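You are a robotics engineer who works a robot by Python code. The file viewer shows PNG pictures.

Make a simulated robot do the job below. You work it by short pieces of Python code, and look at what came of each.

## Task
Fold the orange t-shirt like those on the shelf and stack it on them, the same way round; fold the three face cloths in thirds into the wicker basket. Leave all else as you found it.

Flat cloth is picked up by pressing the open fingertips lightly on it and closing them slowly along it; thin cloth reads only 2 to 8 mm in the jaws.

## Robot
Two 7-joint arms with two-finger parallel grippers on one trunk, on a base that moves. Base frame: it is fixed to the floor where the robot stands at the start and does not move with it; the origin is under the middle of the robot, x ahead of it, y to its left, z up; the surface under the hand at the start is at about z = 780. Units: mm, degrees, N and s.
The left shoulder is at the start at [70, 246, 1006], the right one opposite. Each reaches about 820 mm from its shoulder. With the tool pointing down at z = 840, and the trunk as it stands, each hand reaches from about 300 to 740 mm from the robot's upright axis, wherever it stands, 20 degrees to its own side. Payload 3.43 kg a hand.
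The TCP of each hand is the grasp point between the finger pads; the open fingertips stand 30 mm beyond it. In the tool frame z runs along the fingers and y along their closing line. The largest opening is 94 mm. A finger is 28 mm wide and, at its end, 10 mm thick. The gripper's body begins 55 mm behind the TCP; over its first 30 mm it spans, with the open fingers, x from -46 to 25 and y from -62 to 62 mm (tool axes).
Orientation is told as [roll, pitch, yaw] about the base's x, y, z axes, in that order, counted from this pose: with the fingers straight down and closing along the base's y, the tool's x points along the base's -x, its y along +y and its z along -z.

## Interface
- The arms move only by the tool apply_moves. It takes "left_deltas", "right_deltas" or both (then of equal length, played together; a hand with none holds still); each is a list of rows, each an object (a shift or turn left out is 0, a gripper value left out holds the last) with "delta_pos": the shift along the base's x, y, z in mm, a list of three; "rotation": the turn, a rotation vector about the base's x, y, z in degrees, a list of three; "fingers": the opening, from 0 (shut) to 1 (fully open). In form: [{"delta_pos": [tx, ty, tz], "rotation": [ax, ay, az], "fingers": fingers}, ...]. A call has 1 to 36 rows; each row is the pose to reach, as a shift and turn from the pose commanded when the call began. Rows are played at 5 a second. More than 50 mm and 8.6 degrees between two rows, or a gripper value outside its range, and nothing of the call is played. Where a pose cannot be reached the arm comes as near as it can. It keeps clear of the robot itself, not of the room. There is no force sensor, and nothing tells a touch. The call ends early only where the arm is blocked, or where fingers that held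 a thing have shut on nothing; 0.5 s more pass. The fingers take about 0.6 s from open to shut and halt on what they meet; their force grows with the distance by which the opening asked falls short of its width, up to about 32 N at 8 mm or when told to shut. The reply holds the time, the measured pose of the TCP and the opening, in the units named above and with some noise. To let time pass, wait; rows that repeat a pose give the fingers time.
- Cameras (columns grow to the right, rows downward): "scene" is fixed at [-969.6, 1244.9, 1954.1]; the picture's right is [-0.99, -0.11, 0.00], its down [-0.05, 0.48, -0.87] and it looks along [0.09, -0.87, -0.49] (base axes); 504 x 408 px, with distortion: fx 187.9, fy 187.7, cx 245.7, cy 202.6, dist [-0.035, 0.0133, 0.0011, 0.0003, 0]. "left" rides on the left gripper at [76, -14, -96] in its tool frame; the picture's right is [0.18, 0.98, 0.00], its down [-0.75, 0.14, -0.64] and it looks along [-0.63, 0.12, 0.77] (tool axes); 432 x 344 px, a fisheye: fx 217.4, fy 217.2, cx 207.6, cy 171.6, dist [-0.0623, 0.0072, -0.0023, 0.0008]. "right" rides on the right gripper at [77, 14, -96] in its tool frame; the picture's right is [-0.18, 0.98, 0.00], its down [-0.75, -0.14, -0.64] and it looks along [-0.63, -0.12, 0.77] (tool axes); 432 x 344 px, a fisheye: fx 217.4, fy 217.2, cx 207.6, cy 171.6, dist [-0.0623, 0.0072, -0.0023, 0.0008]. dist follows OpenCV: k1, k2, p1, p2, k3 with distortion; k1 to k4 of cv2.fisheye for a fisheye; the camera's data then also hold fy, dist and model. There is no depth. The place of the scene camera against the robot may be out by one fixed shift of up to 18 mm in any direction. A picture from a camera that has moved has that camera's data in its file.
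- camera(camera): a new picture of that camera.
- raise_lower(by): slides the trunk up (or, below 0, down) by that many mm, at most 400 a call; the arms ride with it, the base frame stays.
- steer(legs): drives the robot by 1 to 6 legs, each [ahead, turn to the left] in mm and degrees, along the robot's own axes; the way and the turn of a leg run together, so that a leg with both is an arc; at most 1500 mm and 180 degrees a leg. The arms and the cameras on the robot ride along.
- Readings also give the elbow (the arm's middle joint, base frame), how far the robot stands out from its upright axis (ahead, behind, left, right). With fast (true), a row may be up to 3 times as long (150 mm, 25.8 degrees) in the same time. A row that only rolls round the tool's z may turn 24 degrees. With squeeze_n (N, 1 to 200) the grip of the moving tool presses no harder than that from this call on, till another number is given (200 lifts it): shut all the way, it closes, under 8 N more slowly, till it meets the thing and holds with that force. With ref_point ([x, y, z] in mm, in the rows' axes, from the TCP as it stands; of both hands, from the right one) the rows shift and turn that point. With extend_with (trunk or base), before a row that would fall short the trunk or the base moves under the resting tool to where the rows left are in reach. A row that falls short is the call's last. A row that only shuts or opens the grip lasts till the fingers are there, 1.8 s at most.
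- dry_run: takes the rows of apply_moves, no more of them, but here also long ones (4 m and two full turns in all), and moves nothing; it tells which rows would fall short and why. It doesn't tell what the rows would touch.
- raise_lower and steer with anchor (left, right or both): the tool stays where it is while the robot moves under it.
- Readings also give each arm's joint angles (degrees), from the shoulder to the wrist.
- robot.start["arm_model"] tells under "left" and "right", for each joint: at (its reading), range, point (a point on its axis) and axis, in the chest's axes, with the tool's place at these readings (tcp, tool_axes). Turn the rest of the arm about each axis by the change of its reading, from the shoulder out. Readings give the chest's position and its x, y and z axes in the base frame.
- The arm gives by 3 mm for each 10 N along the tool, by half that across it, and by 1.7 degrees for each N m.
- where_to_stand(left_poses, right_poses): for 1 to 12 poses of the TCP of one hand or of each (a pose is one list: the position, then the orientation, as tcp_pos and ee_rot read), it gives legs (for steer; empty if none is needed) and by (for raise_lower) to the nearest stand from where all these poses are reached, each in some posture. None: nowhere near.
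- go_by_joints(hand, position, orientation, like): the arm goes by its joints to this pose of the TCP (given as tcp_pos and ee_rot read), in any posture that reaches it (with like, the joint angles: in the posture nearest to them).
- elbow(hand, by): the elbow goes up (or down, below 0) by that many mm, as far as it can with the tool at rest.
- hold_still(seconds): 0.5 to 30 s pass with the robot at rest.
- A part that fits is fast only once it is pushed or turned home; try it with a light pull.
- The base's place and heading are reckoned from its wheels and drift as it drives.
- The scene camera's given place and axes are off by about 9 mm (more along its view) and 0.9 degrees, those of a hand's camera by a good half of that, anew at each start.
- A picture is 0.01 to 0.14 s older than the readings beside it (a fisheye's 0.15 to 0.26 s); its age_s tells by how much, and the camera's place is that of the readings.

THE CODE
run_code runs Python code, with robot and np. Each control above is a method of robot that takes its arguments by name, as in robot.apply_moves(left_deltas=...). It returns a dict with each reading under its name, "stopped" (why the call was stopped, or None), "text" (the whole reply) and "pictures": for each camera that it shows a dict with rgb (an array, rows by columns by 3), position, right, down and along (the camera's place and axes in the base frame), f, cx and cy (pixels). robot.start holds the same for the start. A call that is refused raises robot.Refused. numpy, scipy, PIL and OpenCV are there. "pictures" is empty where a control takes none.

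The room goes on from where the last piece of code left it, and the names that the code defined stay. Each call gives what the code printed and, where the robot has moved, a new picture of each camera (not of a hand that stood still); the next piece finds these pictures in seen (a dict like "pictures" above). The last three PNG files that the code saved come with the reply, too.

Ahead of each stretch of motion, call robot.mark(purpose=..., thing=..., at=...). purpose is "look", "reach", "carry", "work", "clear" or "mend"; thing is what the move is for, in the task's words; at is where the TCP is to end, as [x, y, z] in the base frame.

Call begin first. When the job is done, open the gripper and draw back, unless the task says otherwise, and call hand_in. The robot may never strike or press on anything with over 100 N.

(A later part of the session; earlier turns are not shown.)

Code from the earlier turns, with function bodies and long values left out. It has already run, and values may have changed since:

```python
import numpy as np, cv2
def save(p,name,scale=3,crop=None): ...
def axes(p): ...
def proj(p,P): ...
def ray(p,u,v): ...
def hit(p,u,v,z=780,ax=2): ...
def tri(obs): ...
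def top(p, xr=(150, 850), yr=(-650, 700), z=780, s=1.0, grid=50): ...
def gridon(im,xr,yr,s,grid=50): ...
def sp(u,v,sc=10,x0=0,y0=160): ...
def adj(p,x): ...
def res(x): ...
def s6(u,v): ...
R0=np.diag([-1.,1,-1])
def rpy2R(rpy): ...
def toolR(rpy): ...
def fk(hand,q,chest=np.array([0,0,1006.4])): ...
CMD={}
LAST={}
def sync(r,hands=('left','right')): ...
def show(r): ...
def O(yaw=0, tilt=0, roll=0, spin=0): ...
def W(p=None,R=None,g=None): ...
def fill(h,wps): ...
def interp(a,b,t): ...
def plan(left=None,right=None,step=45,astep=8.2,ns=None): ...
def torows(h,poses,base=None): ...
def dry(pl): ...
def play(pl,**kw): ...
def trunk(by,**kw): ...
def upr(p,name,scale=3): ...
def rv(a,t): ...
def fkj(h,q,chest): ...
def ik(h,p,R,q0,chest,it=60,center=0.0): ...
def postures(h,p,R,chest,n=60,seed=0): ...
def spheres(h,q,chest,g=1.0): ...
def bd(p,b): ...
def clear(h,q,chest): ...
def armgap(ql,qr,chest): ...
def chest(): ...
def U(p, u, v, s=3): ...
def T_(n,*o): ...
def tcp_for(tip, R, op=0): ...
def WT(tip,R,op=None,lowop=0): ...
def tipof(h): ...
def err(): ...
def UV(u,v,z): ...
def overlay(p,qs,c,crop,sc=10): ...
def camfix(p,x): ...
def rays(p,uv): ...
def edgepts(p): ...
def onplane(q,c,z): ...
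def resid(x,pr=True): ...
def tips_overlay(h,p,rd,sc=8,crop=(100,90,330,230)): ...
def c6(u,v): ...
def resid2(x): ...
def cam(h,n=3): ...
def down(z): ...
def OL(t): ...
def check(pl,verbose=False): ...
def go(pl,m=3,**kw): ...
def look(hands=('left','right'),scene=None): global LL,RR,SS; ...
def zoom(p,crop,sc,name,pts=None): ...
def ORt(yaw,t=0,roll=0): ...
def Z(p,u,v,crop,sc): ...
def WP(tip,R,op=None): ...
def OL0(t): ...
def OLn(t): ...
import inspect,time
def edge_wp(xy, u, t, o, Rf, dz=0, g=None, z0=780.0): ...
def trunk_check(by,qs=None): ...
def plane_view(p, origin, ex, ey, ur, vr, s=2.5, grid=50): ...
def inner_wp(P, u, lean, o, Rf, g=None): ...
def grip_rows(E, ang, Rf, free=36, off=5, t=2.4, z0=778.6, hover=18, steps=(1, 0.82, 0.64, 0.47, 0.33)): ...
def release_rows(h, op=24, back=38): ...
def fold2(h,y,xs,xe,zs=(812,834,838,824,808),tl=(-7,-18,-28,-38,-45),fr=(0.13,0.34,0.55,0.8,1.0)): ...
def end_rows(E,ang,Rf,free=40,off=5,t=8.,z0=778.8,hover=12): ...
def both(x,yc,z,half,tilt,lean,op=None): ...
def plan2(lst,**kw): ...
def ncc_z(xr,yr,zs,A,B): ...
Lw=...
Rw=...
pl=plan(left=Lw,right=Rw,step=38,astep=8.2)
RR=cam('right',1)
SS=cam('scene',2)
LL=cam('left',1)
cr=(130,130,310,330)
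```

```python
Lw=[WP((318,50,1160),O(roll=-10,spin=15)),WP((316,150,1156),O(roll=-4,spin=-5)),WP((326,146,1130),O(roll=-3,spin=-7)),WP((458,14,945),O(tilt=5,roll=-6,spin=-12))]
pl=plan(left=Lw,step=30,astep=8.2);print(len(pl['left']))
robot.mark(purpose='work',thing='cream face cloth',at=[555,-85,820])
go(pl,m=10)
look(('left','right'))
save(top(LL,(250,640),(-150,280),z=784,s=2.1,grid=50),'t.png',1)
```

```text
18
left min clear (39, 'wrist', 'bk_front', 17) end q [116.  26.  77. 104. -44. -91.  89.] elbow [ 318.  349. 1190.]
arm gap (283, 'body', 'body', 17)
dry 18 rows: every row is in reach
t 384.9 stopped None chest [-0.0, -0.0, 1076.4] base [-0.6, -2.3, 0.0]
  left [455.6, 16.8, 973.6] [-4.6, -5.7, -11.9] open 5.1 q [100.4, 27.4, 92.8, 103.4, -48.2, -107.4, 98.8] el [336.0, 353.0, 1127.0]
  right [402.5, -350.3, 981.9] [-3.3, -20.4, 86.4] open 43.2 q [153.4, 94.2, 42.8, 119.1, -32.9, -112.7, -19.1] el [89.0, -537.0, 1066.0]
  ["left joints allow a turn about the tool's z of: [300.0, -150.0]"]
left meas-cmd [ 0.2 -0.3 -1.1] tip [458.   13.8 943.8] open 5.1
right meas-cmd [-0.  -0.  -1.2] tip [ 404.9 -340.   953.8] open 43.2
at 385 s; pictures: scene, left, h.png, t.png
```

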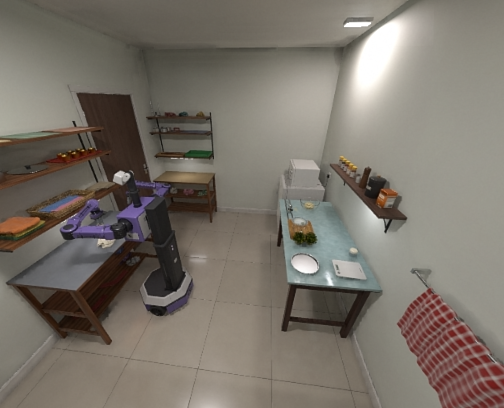

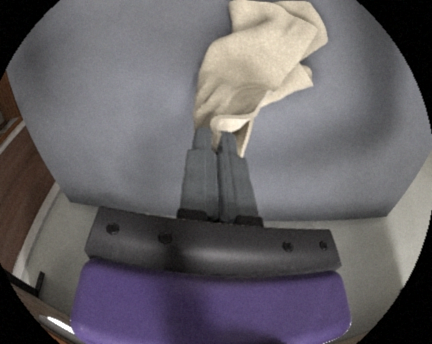

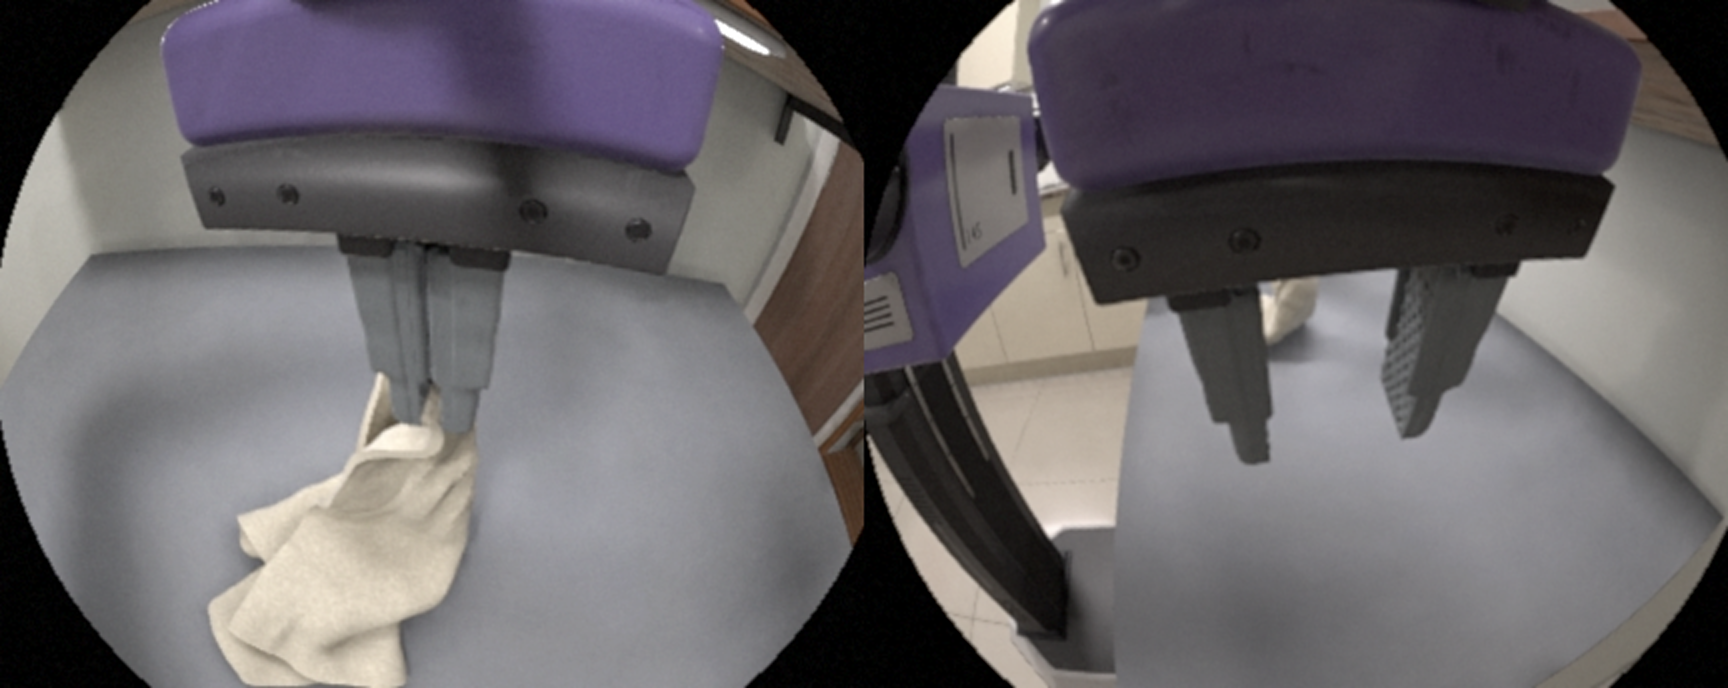

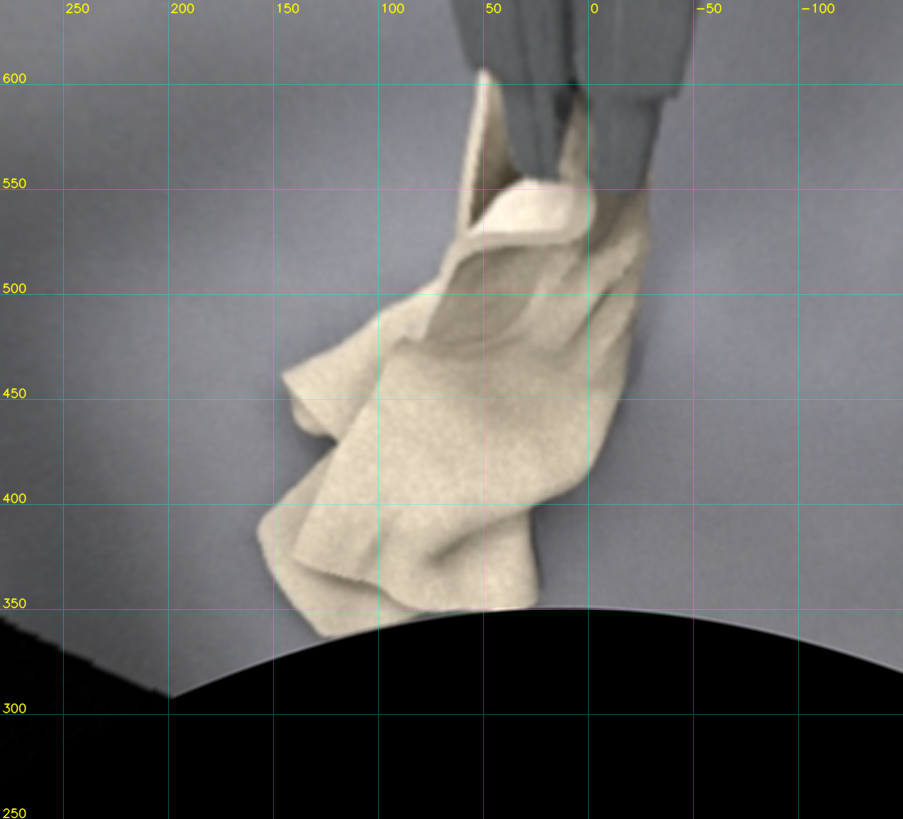

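```python
import inspect
look(scene=(150,120,350,300))
print(LAST['left_opening'],LAST['left_joint angles'],LAST['right_joint angles'])
print(O(tilt=10).as_matrix()@R0)
print(O(roll=10).as_matrix()@R0)
print(O(spin=-90).as_matrix()@R0)
print(O(yaw=30).as_matrix()@R0)
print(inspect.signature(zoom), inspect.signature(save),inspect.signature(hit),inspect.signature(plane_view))
```

```text
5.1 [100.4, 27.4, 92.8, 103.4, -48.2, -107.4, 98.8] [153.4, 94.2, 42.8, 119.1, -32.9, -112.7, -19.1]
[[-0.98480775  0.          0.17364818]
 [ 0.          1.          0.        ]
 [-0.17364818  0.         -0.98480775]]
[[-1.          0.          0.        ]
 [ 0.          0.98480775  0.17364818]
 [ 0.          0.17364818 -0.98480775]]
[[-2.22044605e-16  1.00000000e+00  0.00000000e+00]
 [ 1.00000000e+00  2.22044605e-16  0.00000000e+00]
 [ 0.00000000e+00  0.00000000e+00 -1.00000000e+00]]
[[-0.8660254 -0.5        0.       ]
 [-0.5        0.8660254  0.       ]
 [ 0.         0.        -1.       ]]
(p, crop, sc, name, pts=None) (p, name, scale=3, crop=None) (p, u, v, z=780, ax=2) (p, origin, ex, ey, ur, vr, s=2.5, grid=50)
at 385 s; pictures: h.png, s.png
```

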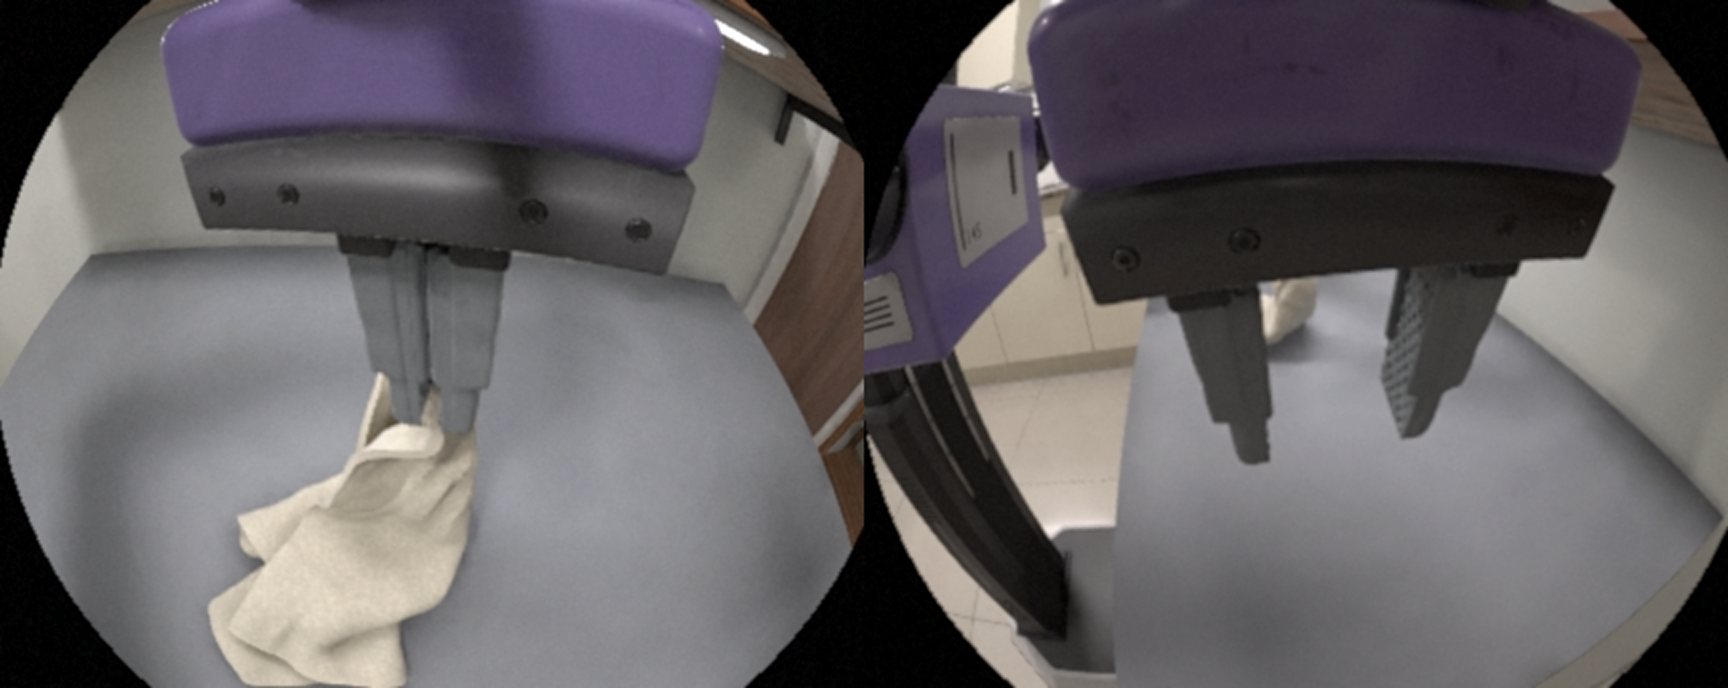

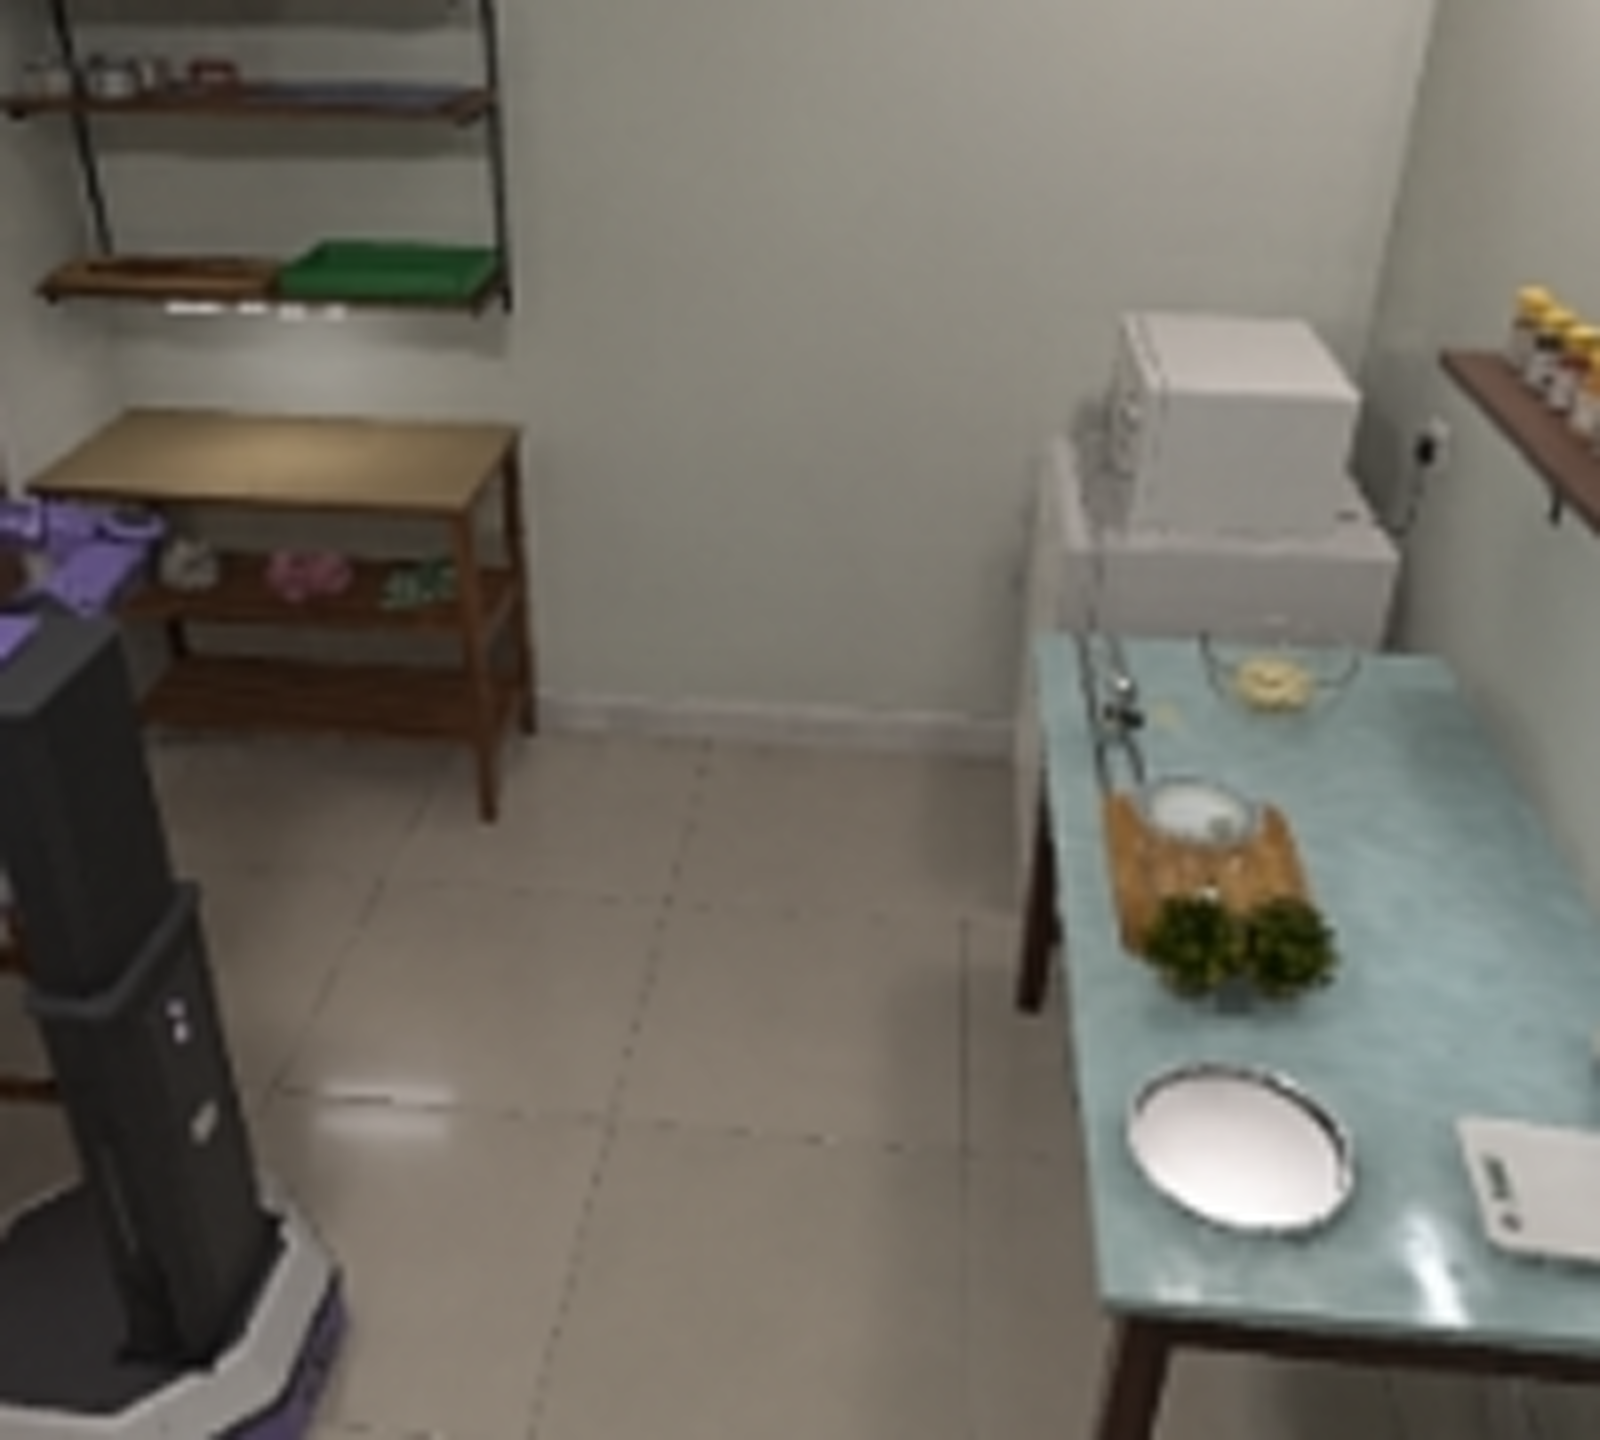

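```python
LL=cam('left',4)
t=top(LL,(280,600),(-120,250),783,3,50)
print(type(t))
from PIL import Image
if isinstance(t,np.ndarray): Image.fromarray(t).save('t.png')
else: t.save('t.png')
im=LL['rgb'][::-1,::-1][170:344,80:280]
Image.fromarray(np.ascontiguousarray(im)).resize((1200,1044),Image.BICUBIC).save('z.png')
save(SS,'s.png',10,(70,160,200,260))
```

```text
<class 'numpy.ndarray'>
at 385 s; pictures: t.png, z.png, s.png
```

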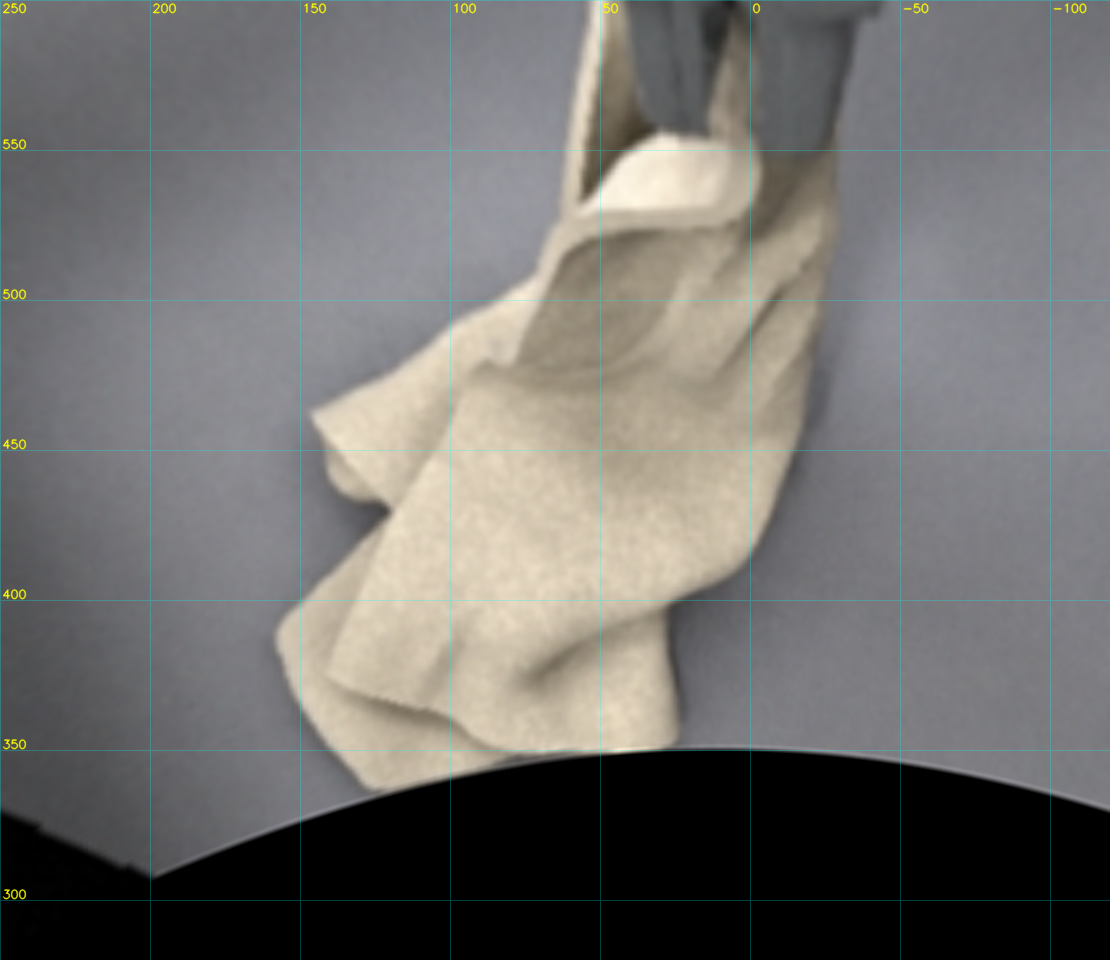

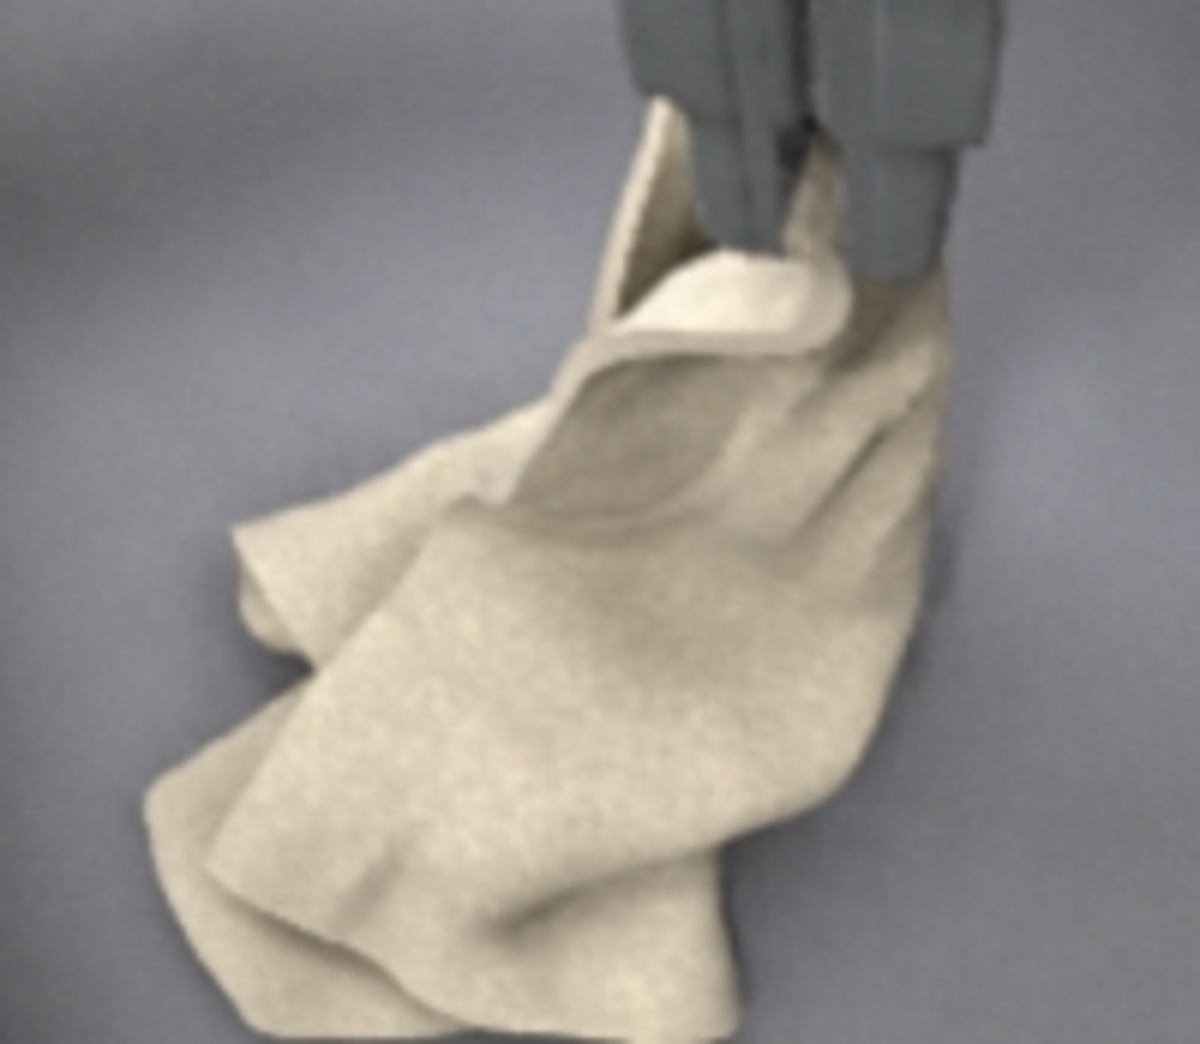

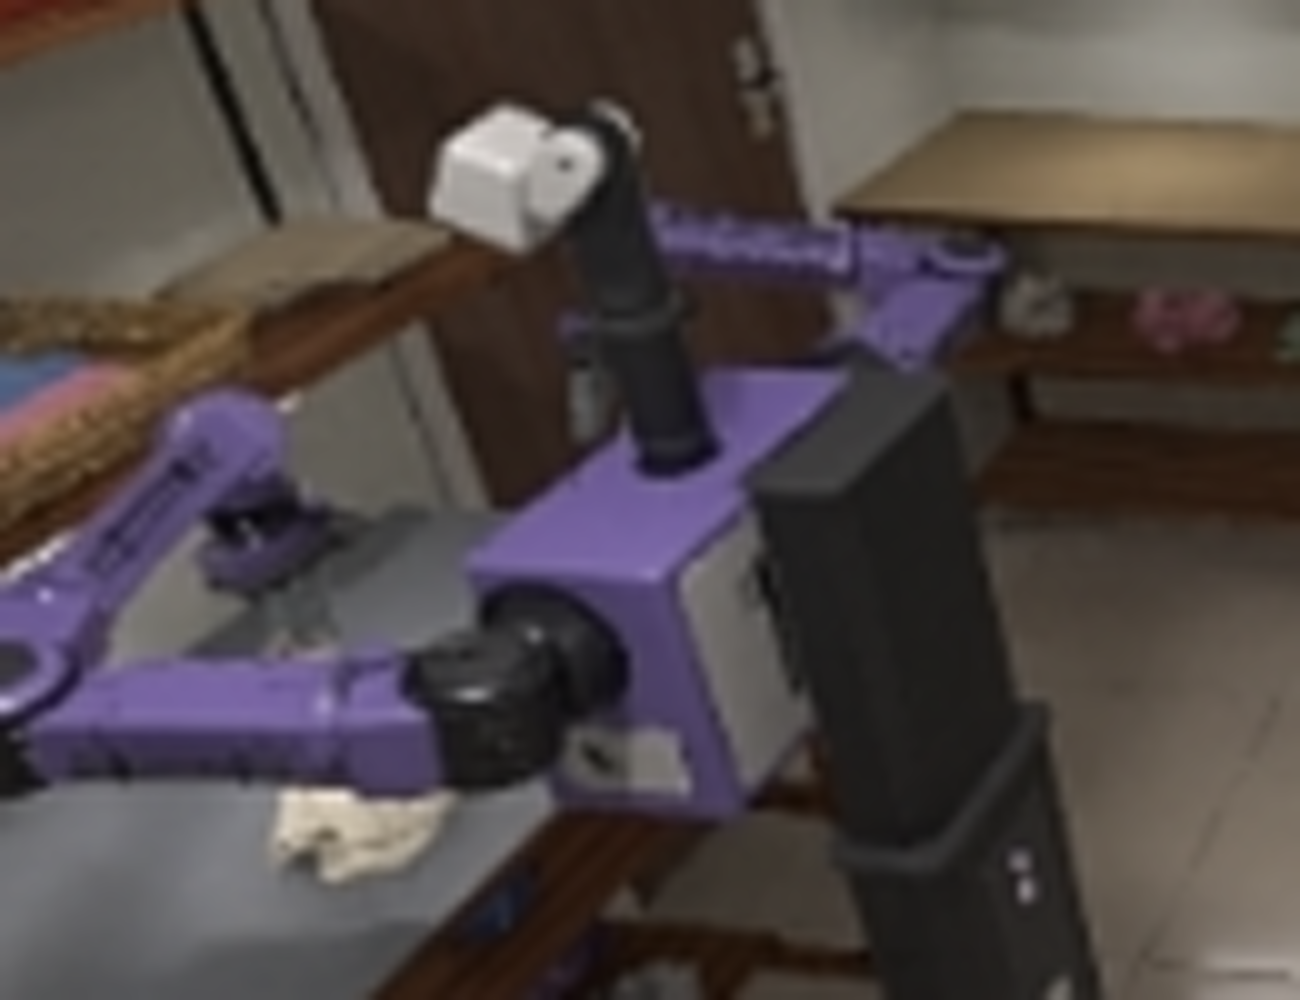

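```python
ws=[WP((464,-28,905),O(tilt=4,roll=2,spin=-7)),WP((468,-68,860),O(tilt=3,roll=10,spin=-2)),WP((470,-98,822),O(tilt=2,roll=17,spin=3)),WP((470,-114,801),O(tilt=1,roll=22,spin=5))]
pl=plan(left=ws)
print(len(pl['left']));check(pl);print(dry(pl))
```

```text
7
left ik fail row 6 [  80.  -23.   90.   46.  -58. -135.  124.]
left min clear (21, 'wrist', 'shelf1', 2) end q [  80.  -23.   90.   46.  -58. -135.  124.] elbow [ 321.  106. 1031.]
arm gap (83, 'wrist', 'body', 6)
dry 7 rows: every row is in reach
True
at 385 s; pictures: scene
```

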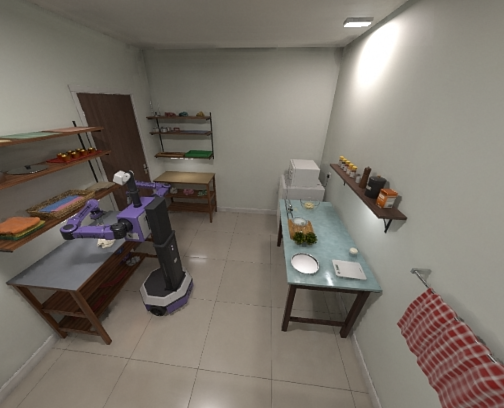

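```python
ws=[WP((464,-28,905),O(tilt=4,roll=0,spin=-7)),WP((468,-68,860),O(tilt=4,roll=6,spin=-2)),WP((470,-98,822),O(tilt=3,roll=11,spin=3)),WP((470,-114,801),O(tilt=3,roll=15,spin=5))]
pl=plan(left=ws)
robot.mark(purpose='carry',thing='cream face cloth',at=[468,-122,830])
go(pl)
look(('left','right'))
def tv(p,xr,yr,name='t.png',z=783,s=3):
    Image.fromarray(top(p,xr,yr,z,s,50)).save(name)
tv(LL,(300,600),(-220,220),s=2.6)
```

```text
left min clear (23, 'wrist', 'shelf1', 2) end q [  97.  -18.   68.   58.  -45. -105.  112.] elbow [ 335.  129. 1100.]
arm gap (104, 'wrist', 'body', 6)
dry 7 rows: every row is in reach
t 387.0 stopped None chest [0.1, 0.2, 1082.5] base [-0.6, -2.3, 0.0]
  left [468.5, -122.1, 829.4] [14.8, -3.8, 4.8] open 5.1 q [90.8, -16.9, 75.3, 57.5, -51.3, -111.8, 115.8] el [339.0, 134.0, 1079.0]
  right [402.5, -350.0, 981.7] [-3.2, -20.3, 86.4] open 43.2 q [153.0, 94.7, 42.3, 119.4, -34.0, -111.9, -19.7] el [88.0, -536.0, 1069.0]
  ["left joints allow a turn about the tool's z of: [300.0, -60.0]"]
left meas-cmd [ 0.  -0.3 -0.5] tip [ 469.8 -114.3  800.5] open 5.1
right meas-cmd [-0.   0.3 -1.4] tip [ 404.8 -339.7  953.6] open 43.2
at 387 s; pictures: scene, left, h.png, t.png
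```

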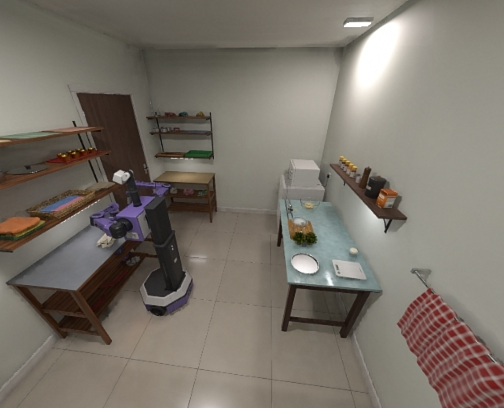

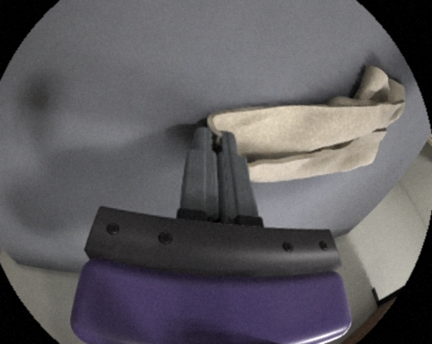

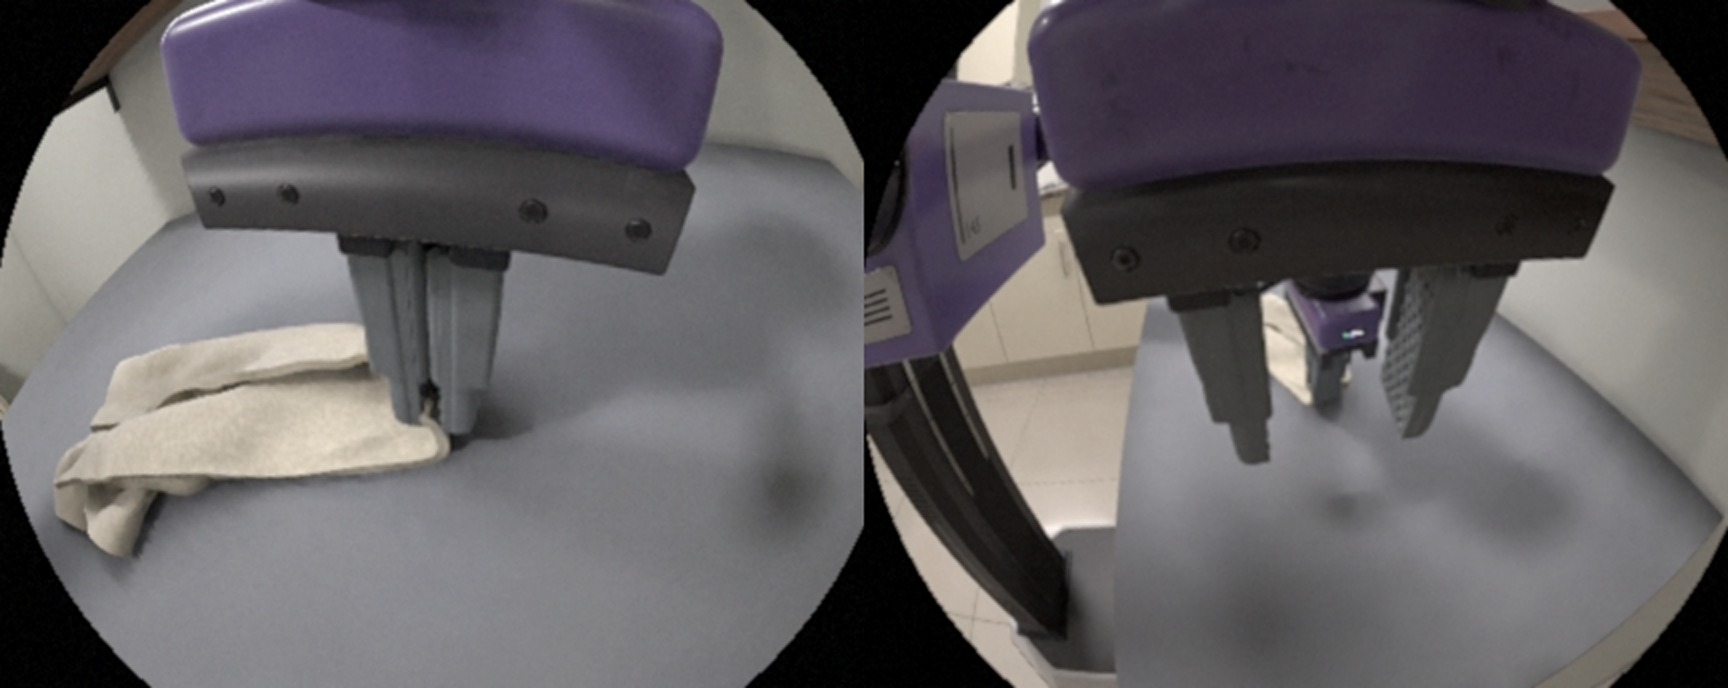

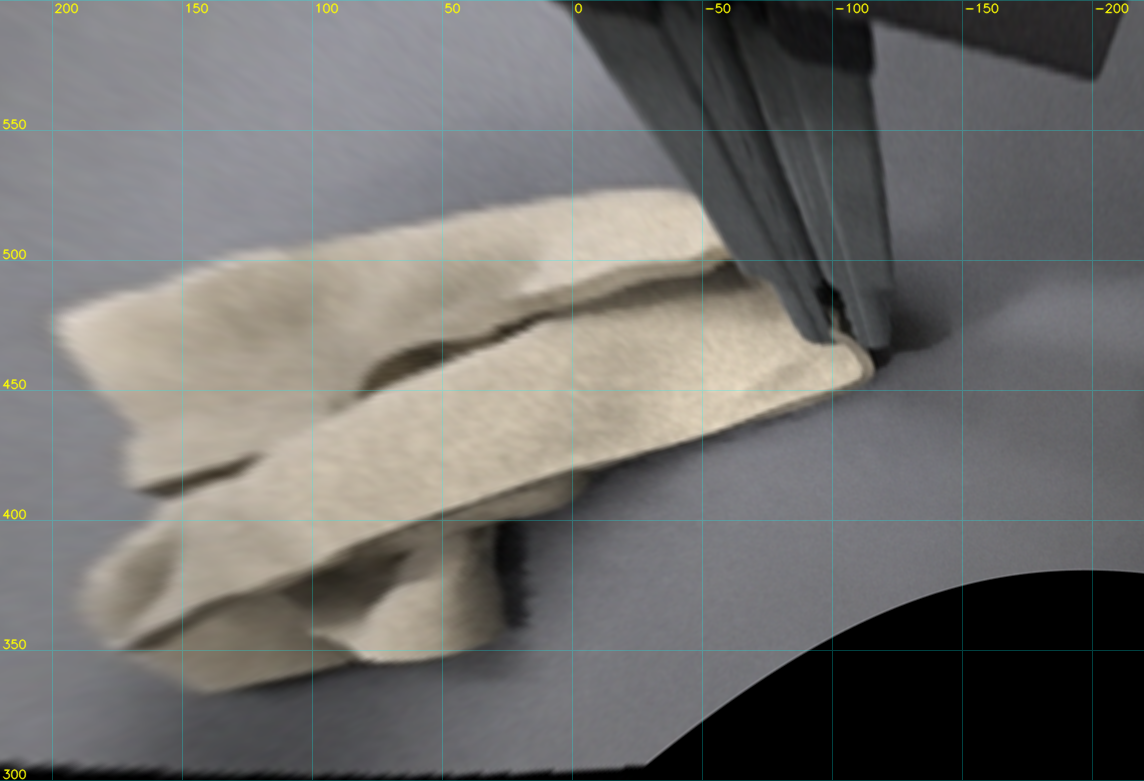

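```python
LL=cam('left',6);RR=cam('right',6)
def zf(p,c,sc,name,g=1.0):
    im=p['rgb'][::-1,::-1][c[1]:c[3],c[0]:c[2]].astype(float)
    im=np.clip(255*(im/max(im.max(),1))**g,0,255).astype(np.uint8)
    Image.fromarray(np.ascontiguousarray(im)).resize((int((c[2]-c[0])*sc),int((c[3]-c[1])*sc)),Image.LANCZOS).save(name)
zf(LL,(20,150,250,290),6.5,'z.png',1.6)
zf(RR,(185,130,265,215),12,'z2.png',1.3)
SS=cam('scene',6);save(SS,'s.png',24,(85,225,130,260))
```

```text
at 387 s; pictures: z.png, z2.png, s.png
```

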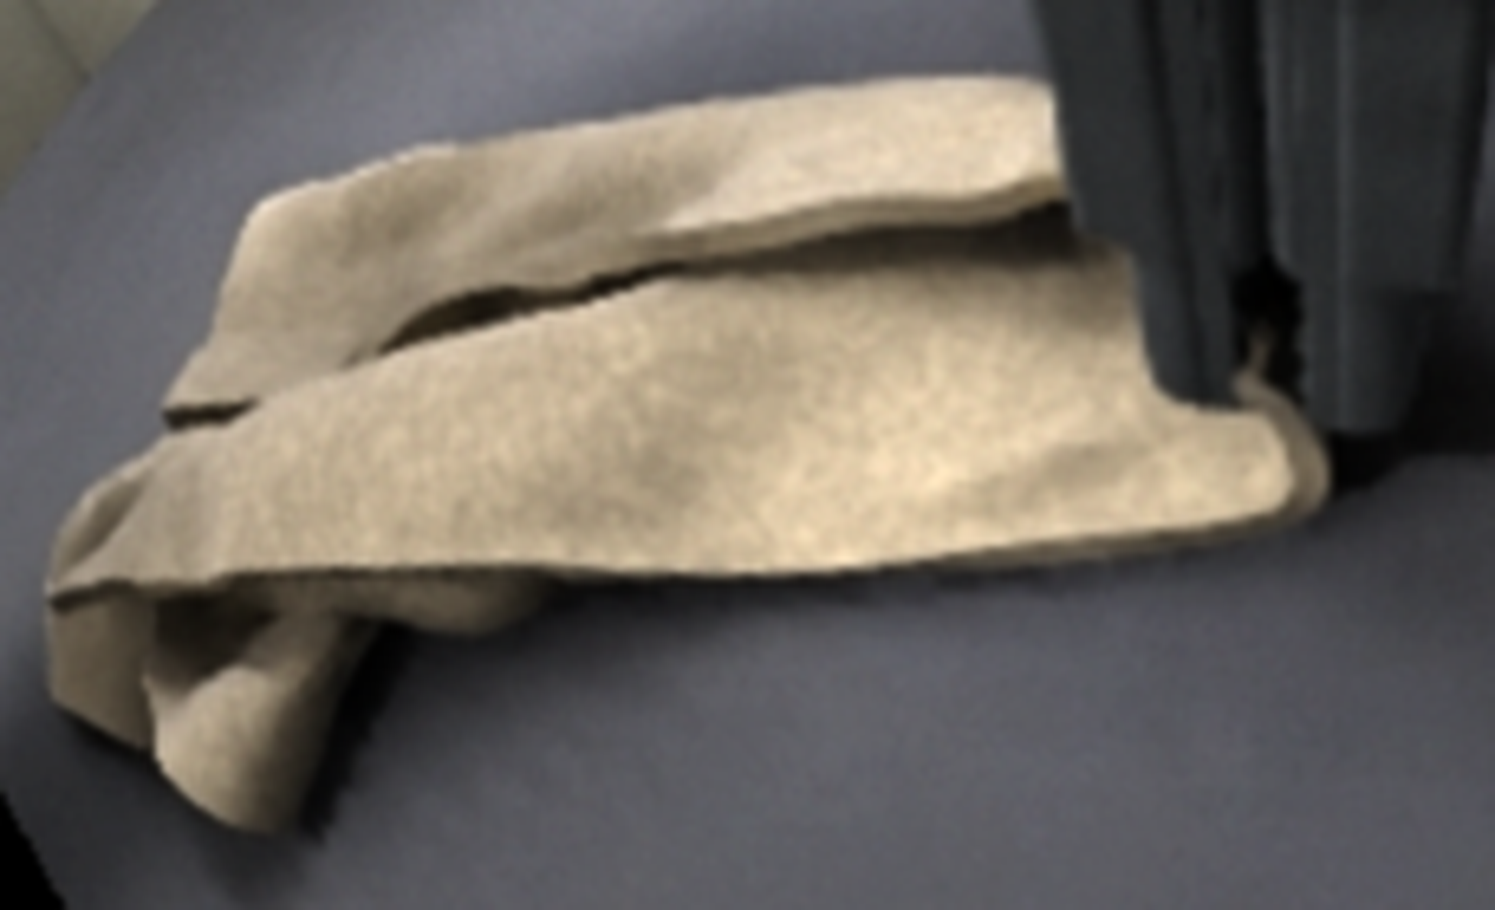

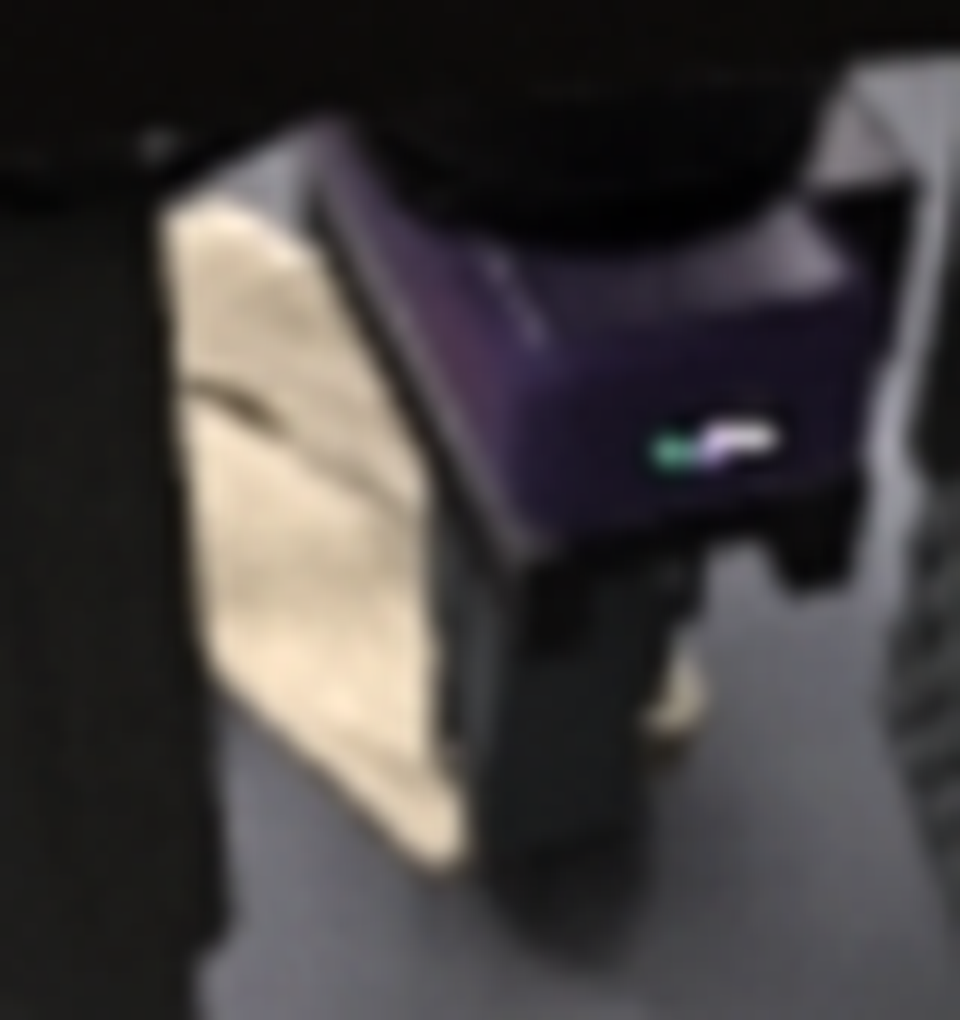

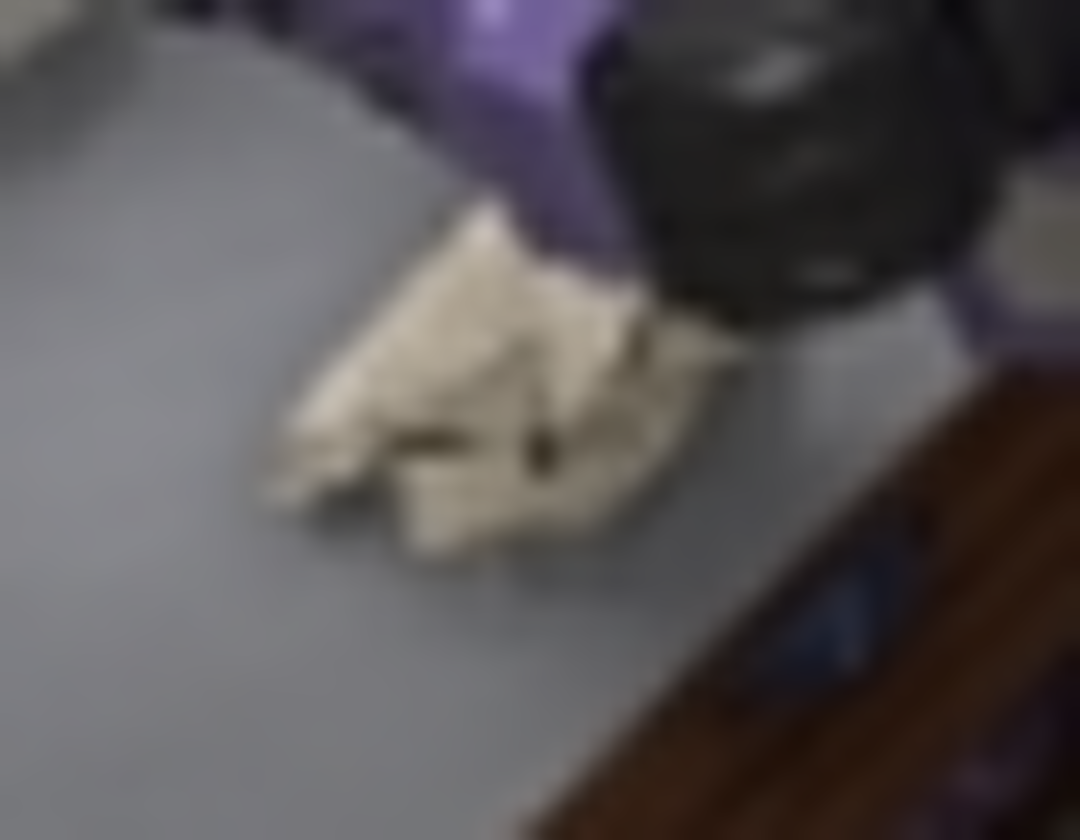

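```python
print(LL['position'])
R1=O(tilt=3,roll=15,spin=5)
L=[WP((470,-122,801),R1,28),WP((469,-128,832),O(tilt=5,roll=12,spin=0),34),WP((440,-20,880),O(tilt=5,roll=0,spin=-35),42),WP((395,135,895),O(tilt=0,roll=-6,spin=-75),42)]
c=CMD['right'];
Rr=[W(c['p'],c['R'],c['g']),W(c['p'],c['R'],c['g']),WP((425,-275,920),O(tilt=6,roll=14,spin=90),42),WP((458,-135,862),O(tilt=7,roll=6,spin=98),42)]
pl=plan(left=L,right=Rr);print(len(pl['left']))
robot.mark(purpose='reach',thing='cream face cloth',at=[395,138,925])
go(pl)
look()
tv(LL,(300,560),(-60,240),'t.png',s=3.5)
tv(RR,(340,560),(-200,50),'t2.png',s=4)
```

```text
[ 382.84560931 -172.69668464  916.92796593]
12
left min clear (41, 'wrist', 'shelf1', 1) end q [ 101.   55.   85.  126.  -50. -100.   27.] elbow [ 259.  465. 1115.]
right min clear (45, 'wrist', 'shelf1', 11) end q [116.  47.  62. 119. -61. -78.  -9.] elbow [ 271. -441. 1163.]
arm gap (96, 'wrist', 'body', 1)
dry 12 rows: every row is in reach
t 390.2 stopped None chest [-0.0, -0.6, 1081.7] base [-0.6, -2.3, 0.0]
  left [394.6, 137.5, 924.0] [-1.2, -5.8, -74.8] open 42.1 q [82.9, 53.9, 102.9, 126.4, -50.5, -113.0, 34.4] el [263.0, 463.0, 1064.0]
  right [453.4, -138.8, 889.9] [-7.8, -5.0, 98.3] open 43.2 q [126.9, 41.7, 49.3, 118.7, -57.2, -67.5, -14.2] el [266.0, -422.0, 1205.0]
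  ["left joints allow a turn about the tool's z of: [240.0, -240.0]", "right joints allow a turn about the tool's z of: [270.0, -170.0]"]
left meas-cmd [-0.4 -0.6 -0.8] tip [394.8 134.4 894.2] open 42.1
right meas-cmd [-1.  -0.7 -1.7] tip [ 457.1 -135.6  860.3] open 43.2
at 390 s; pictures: scene, right, left, h.png, t.png, t2.png
```

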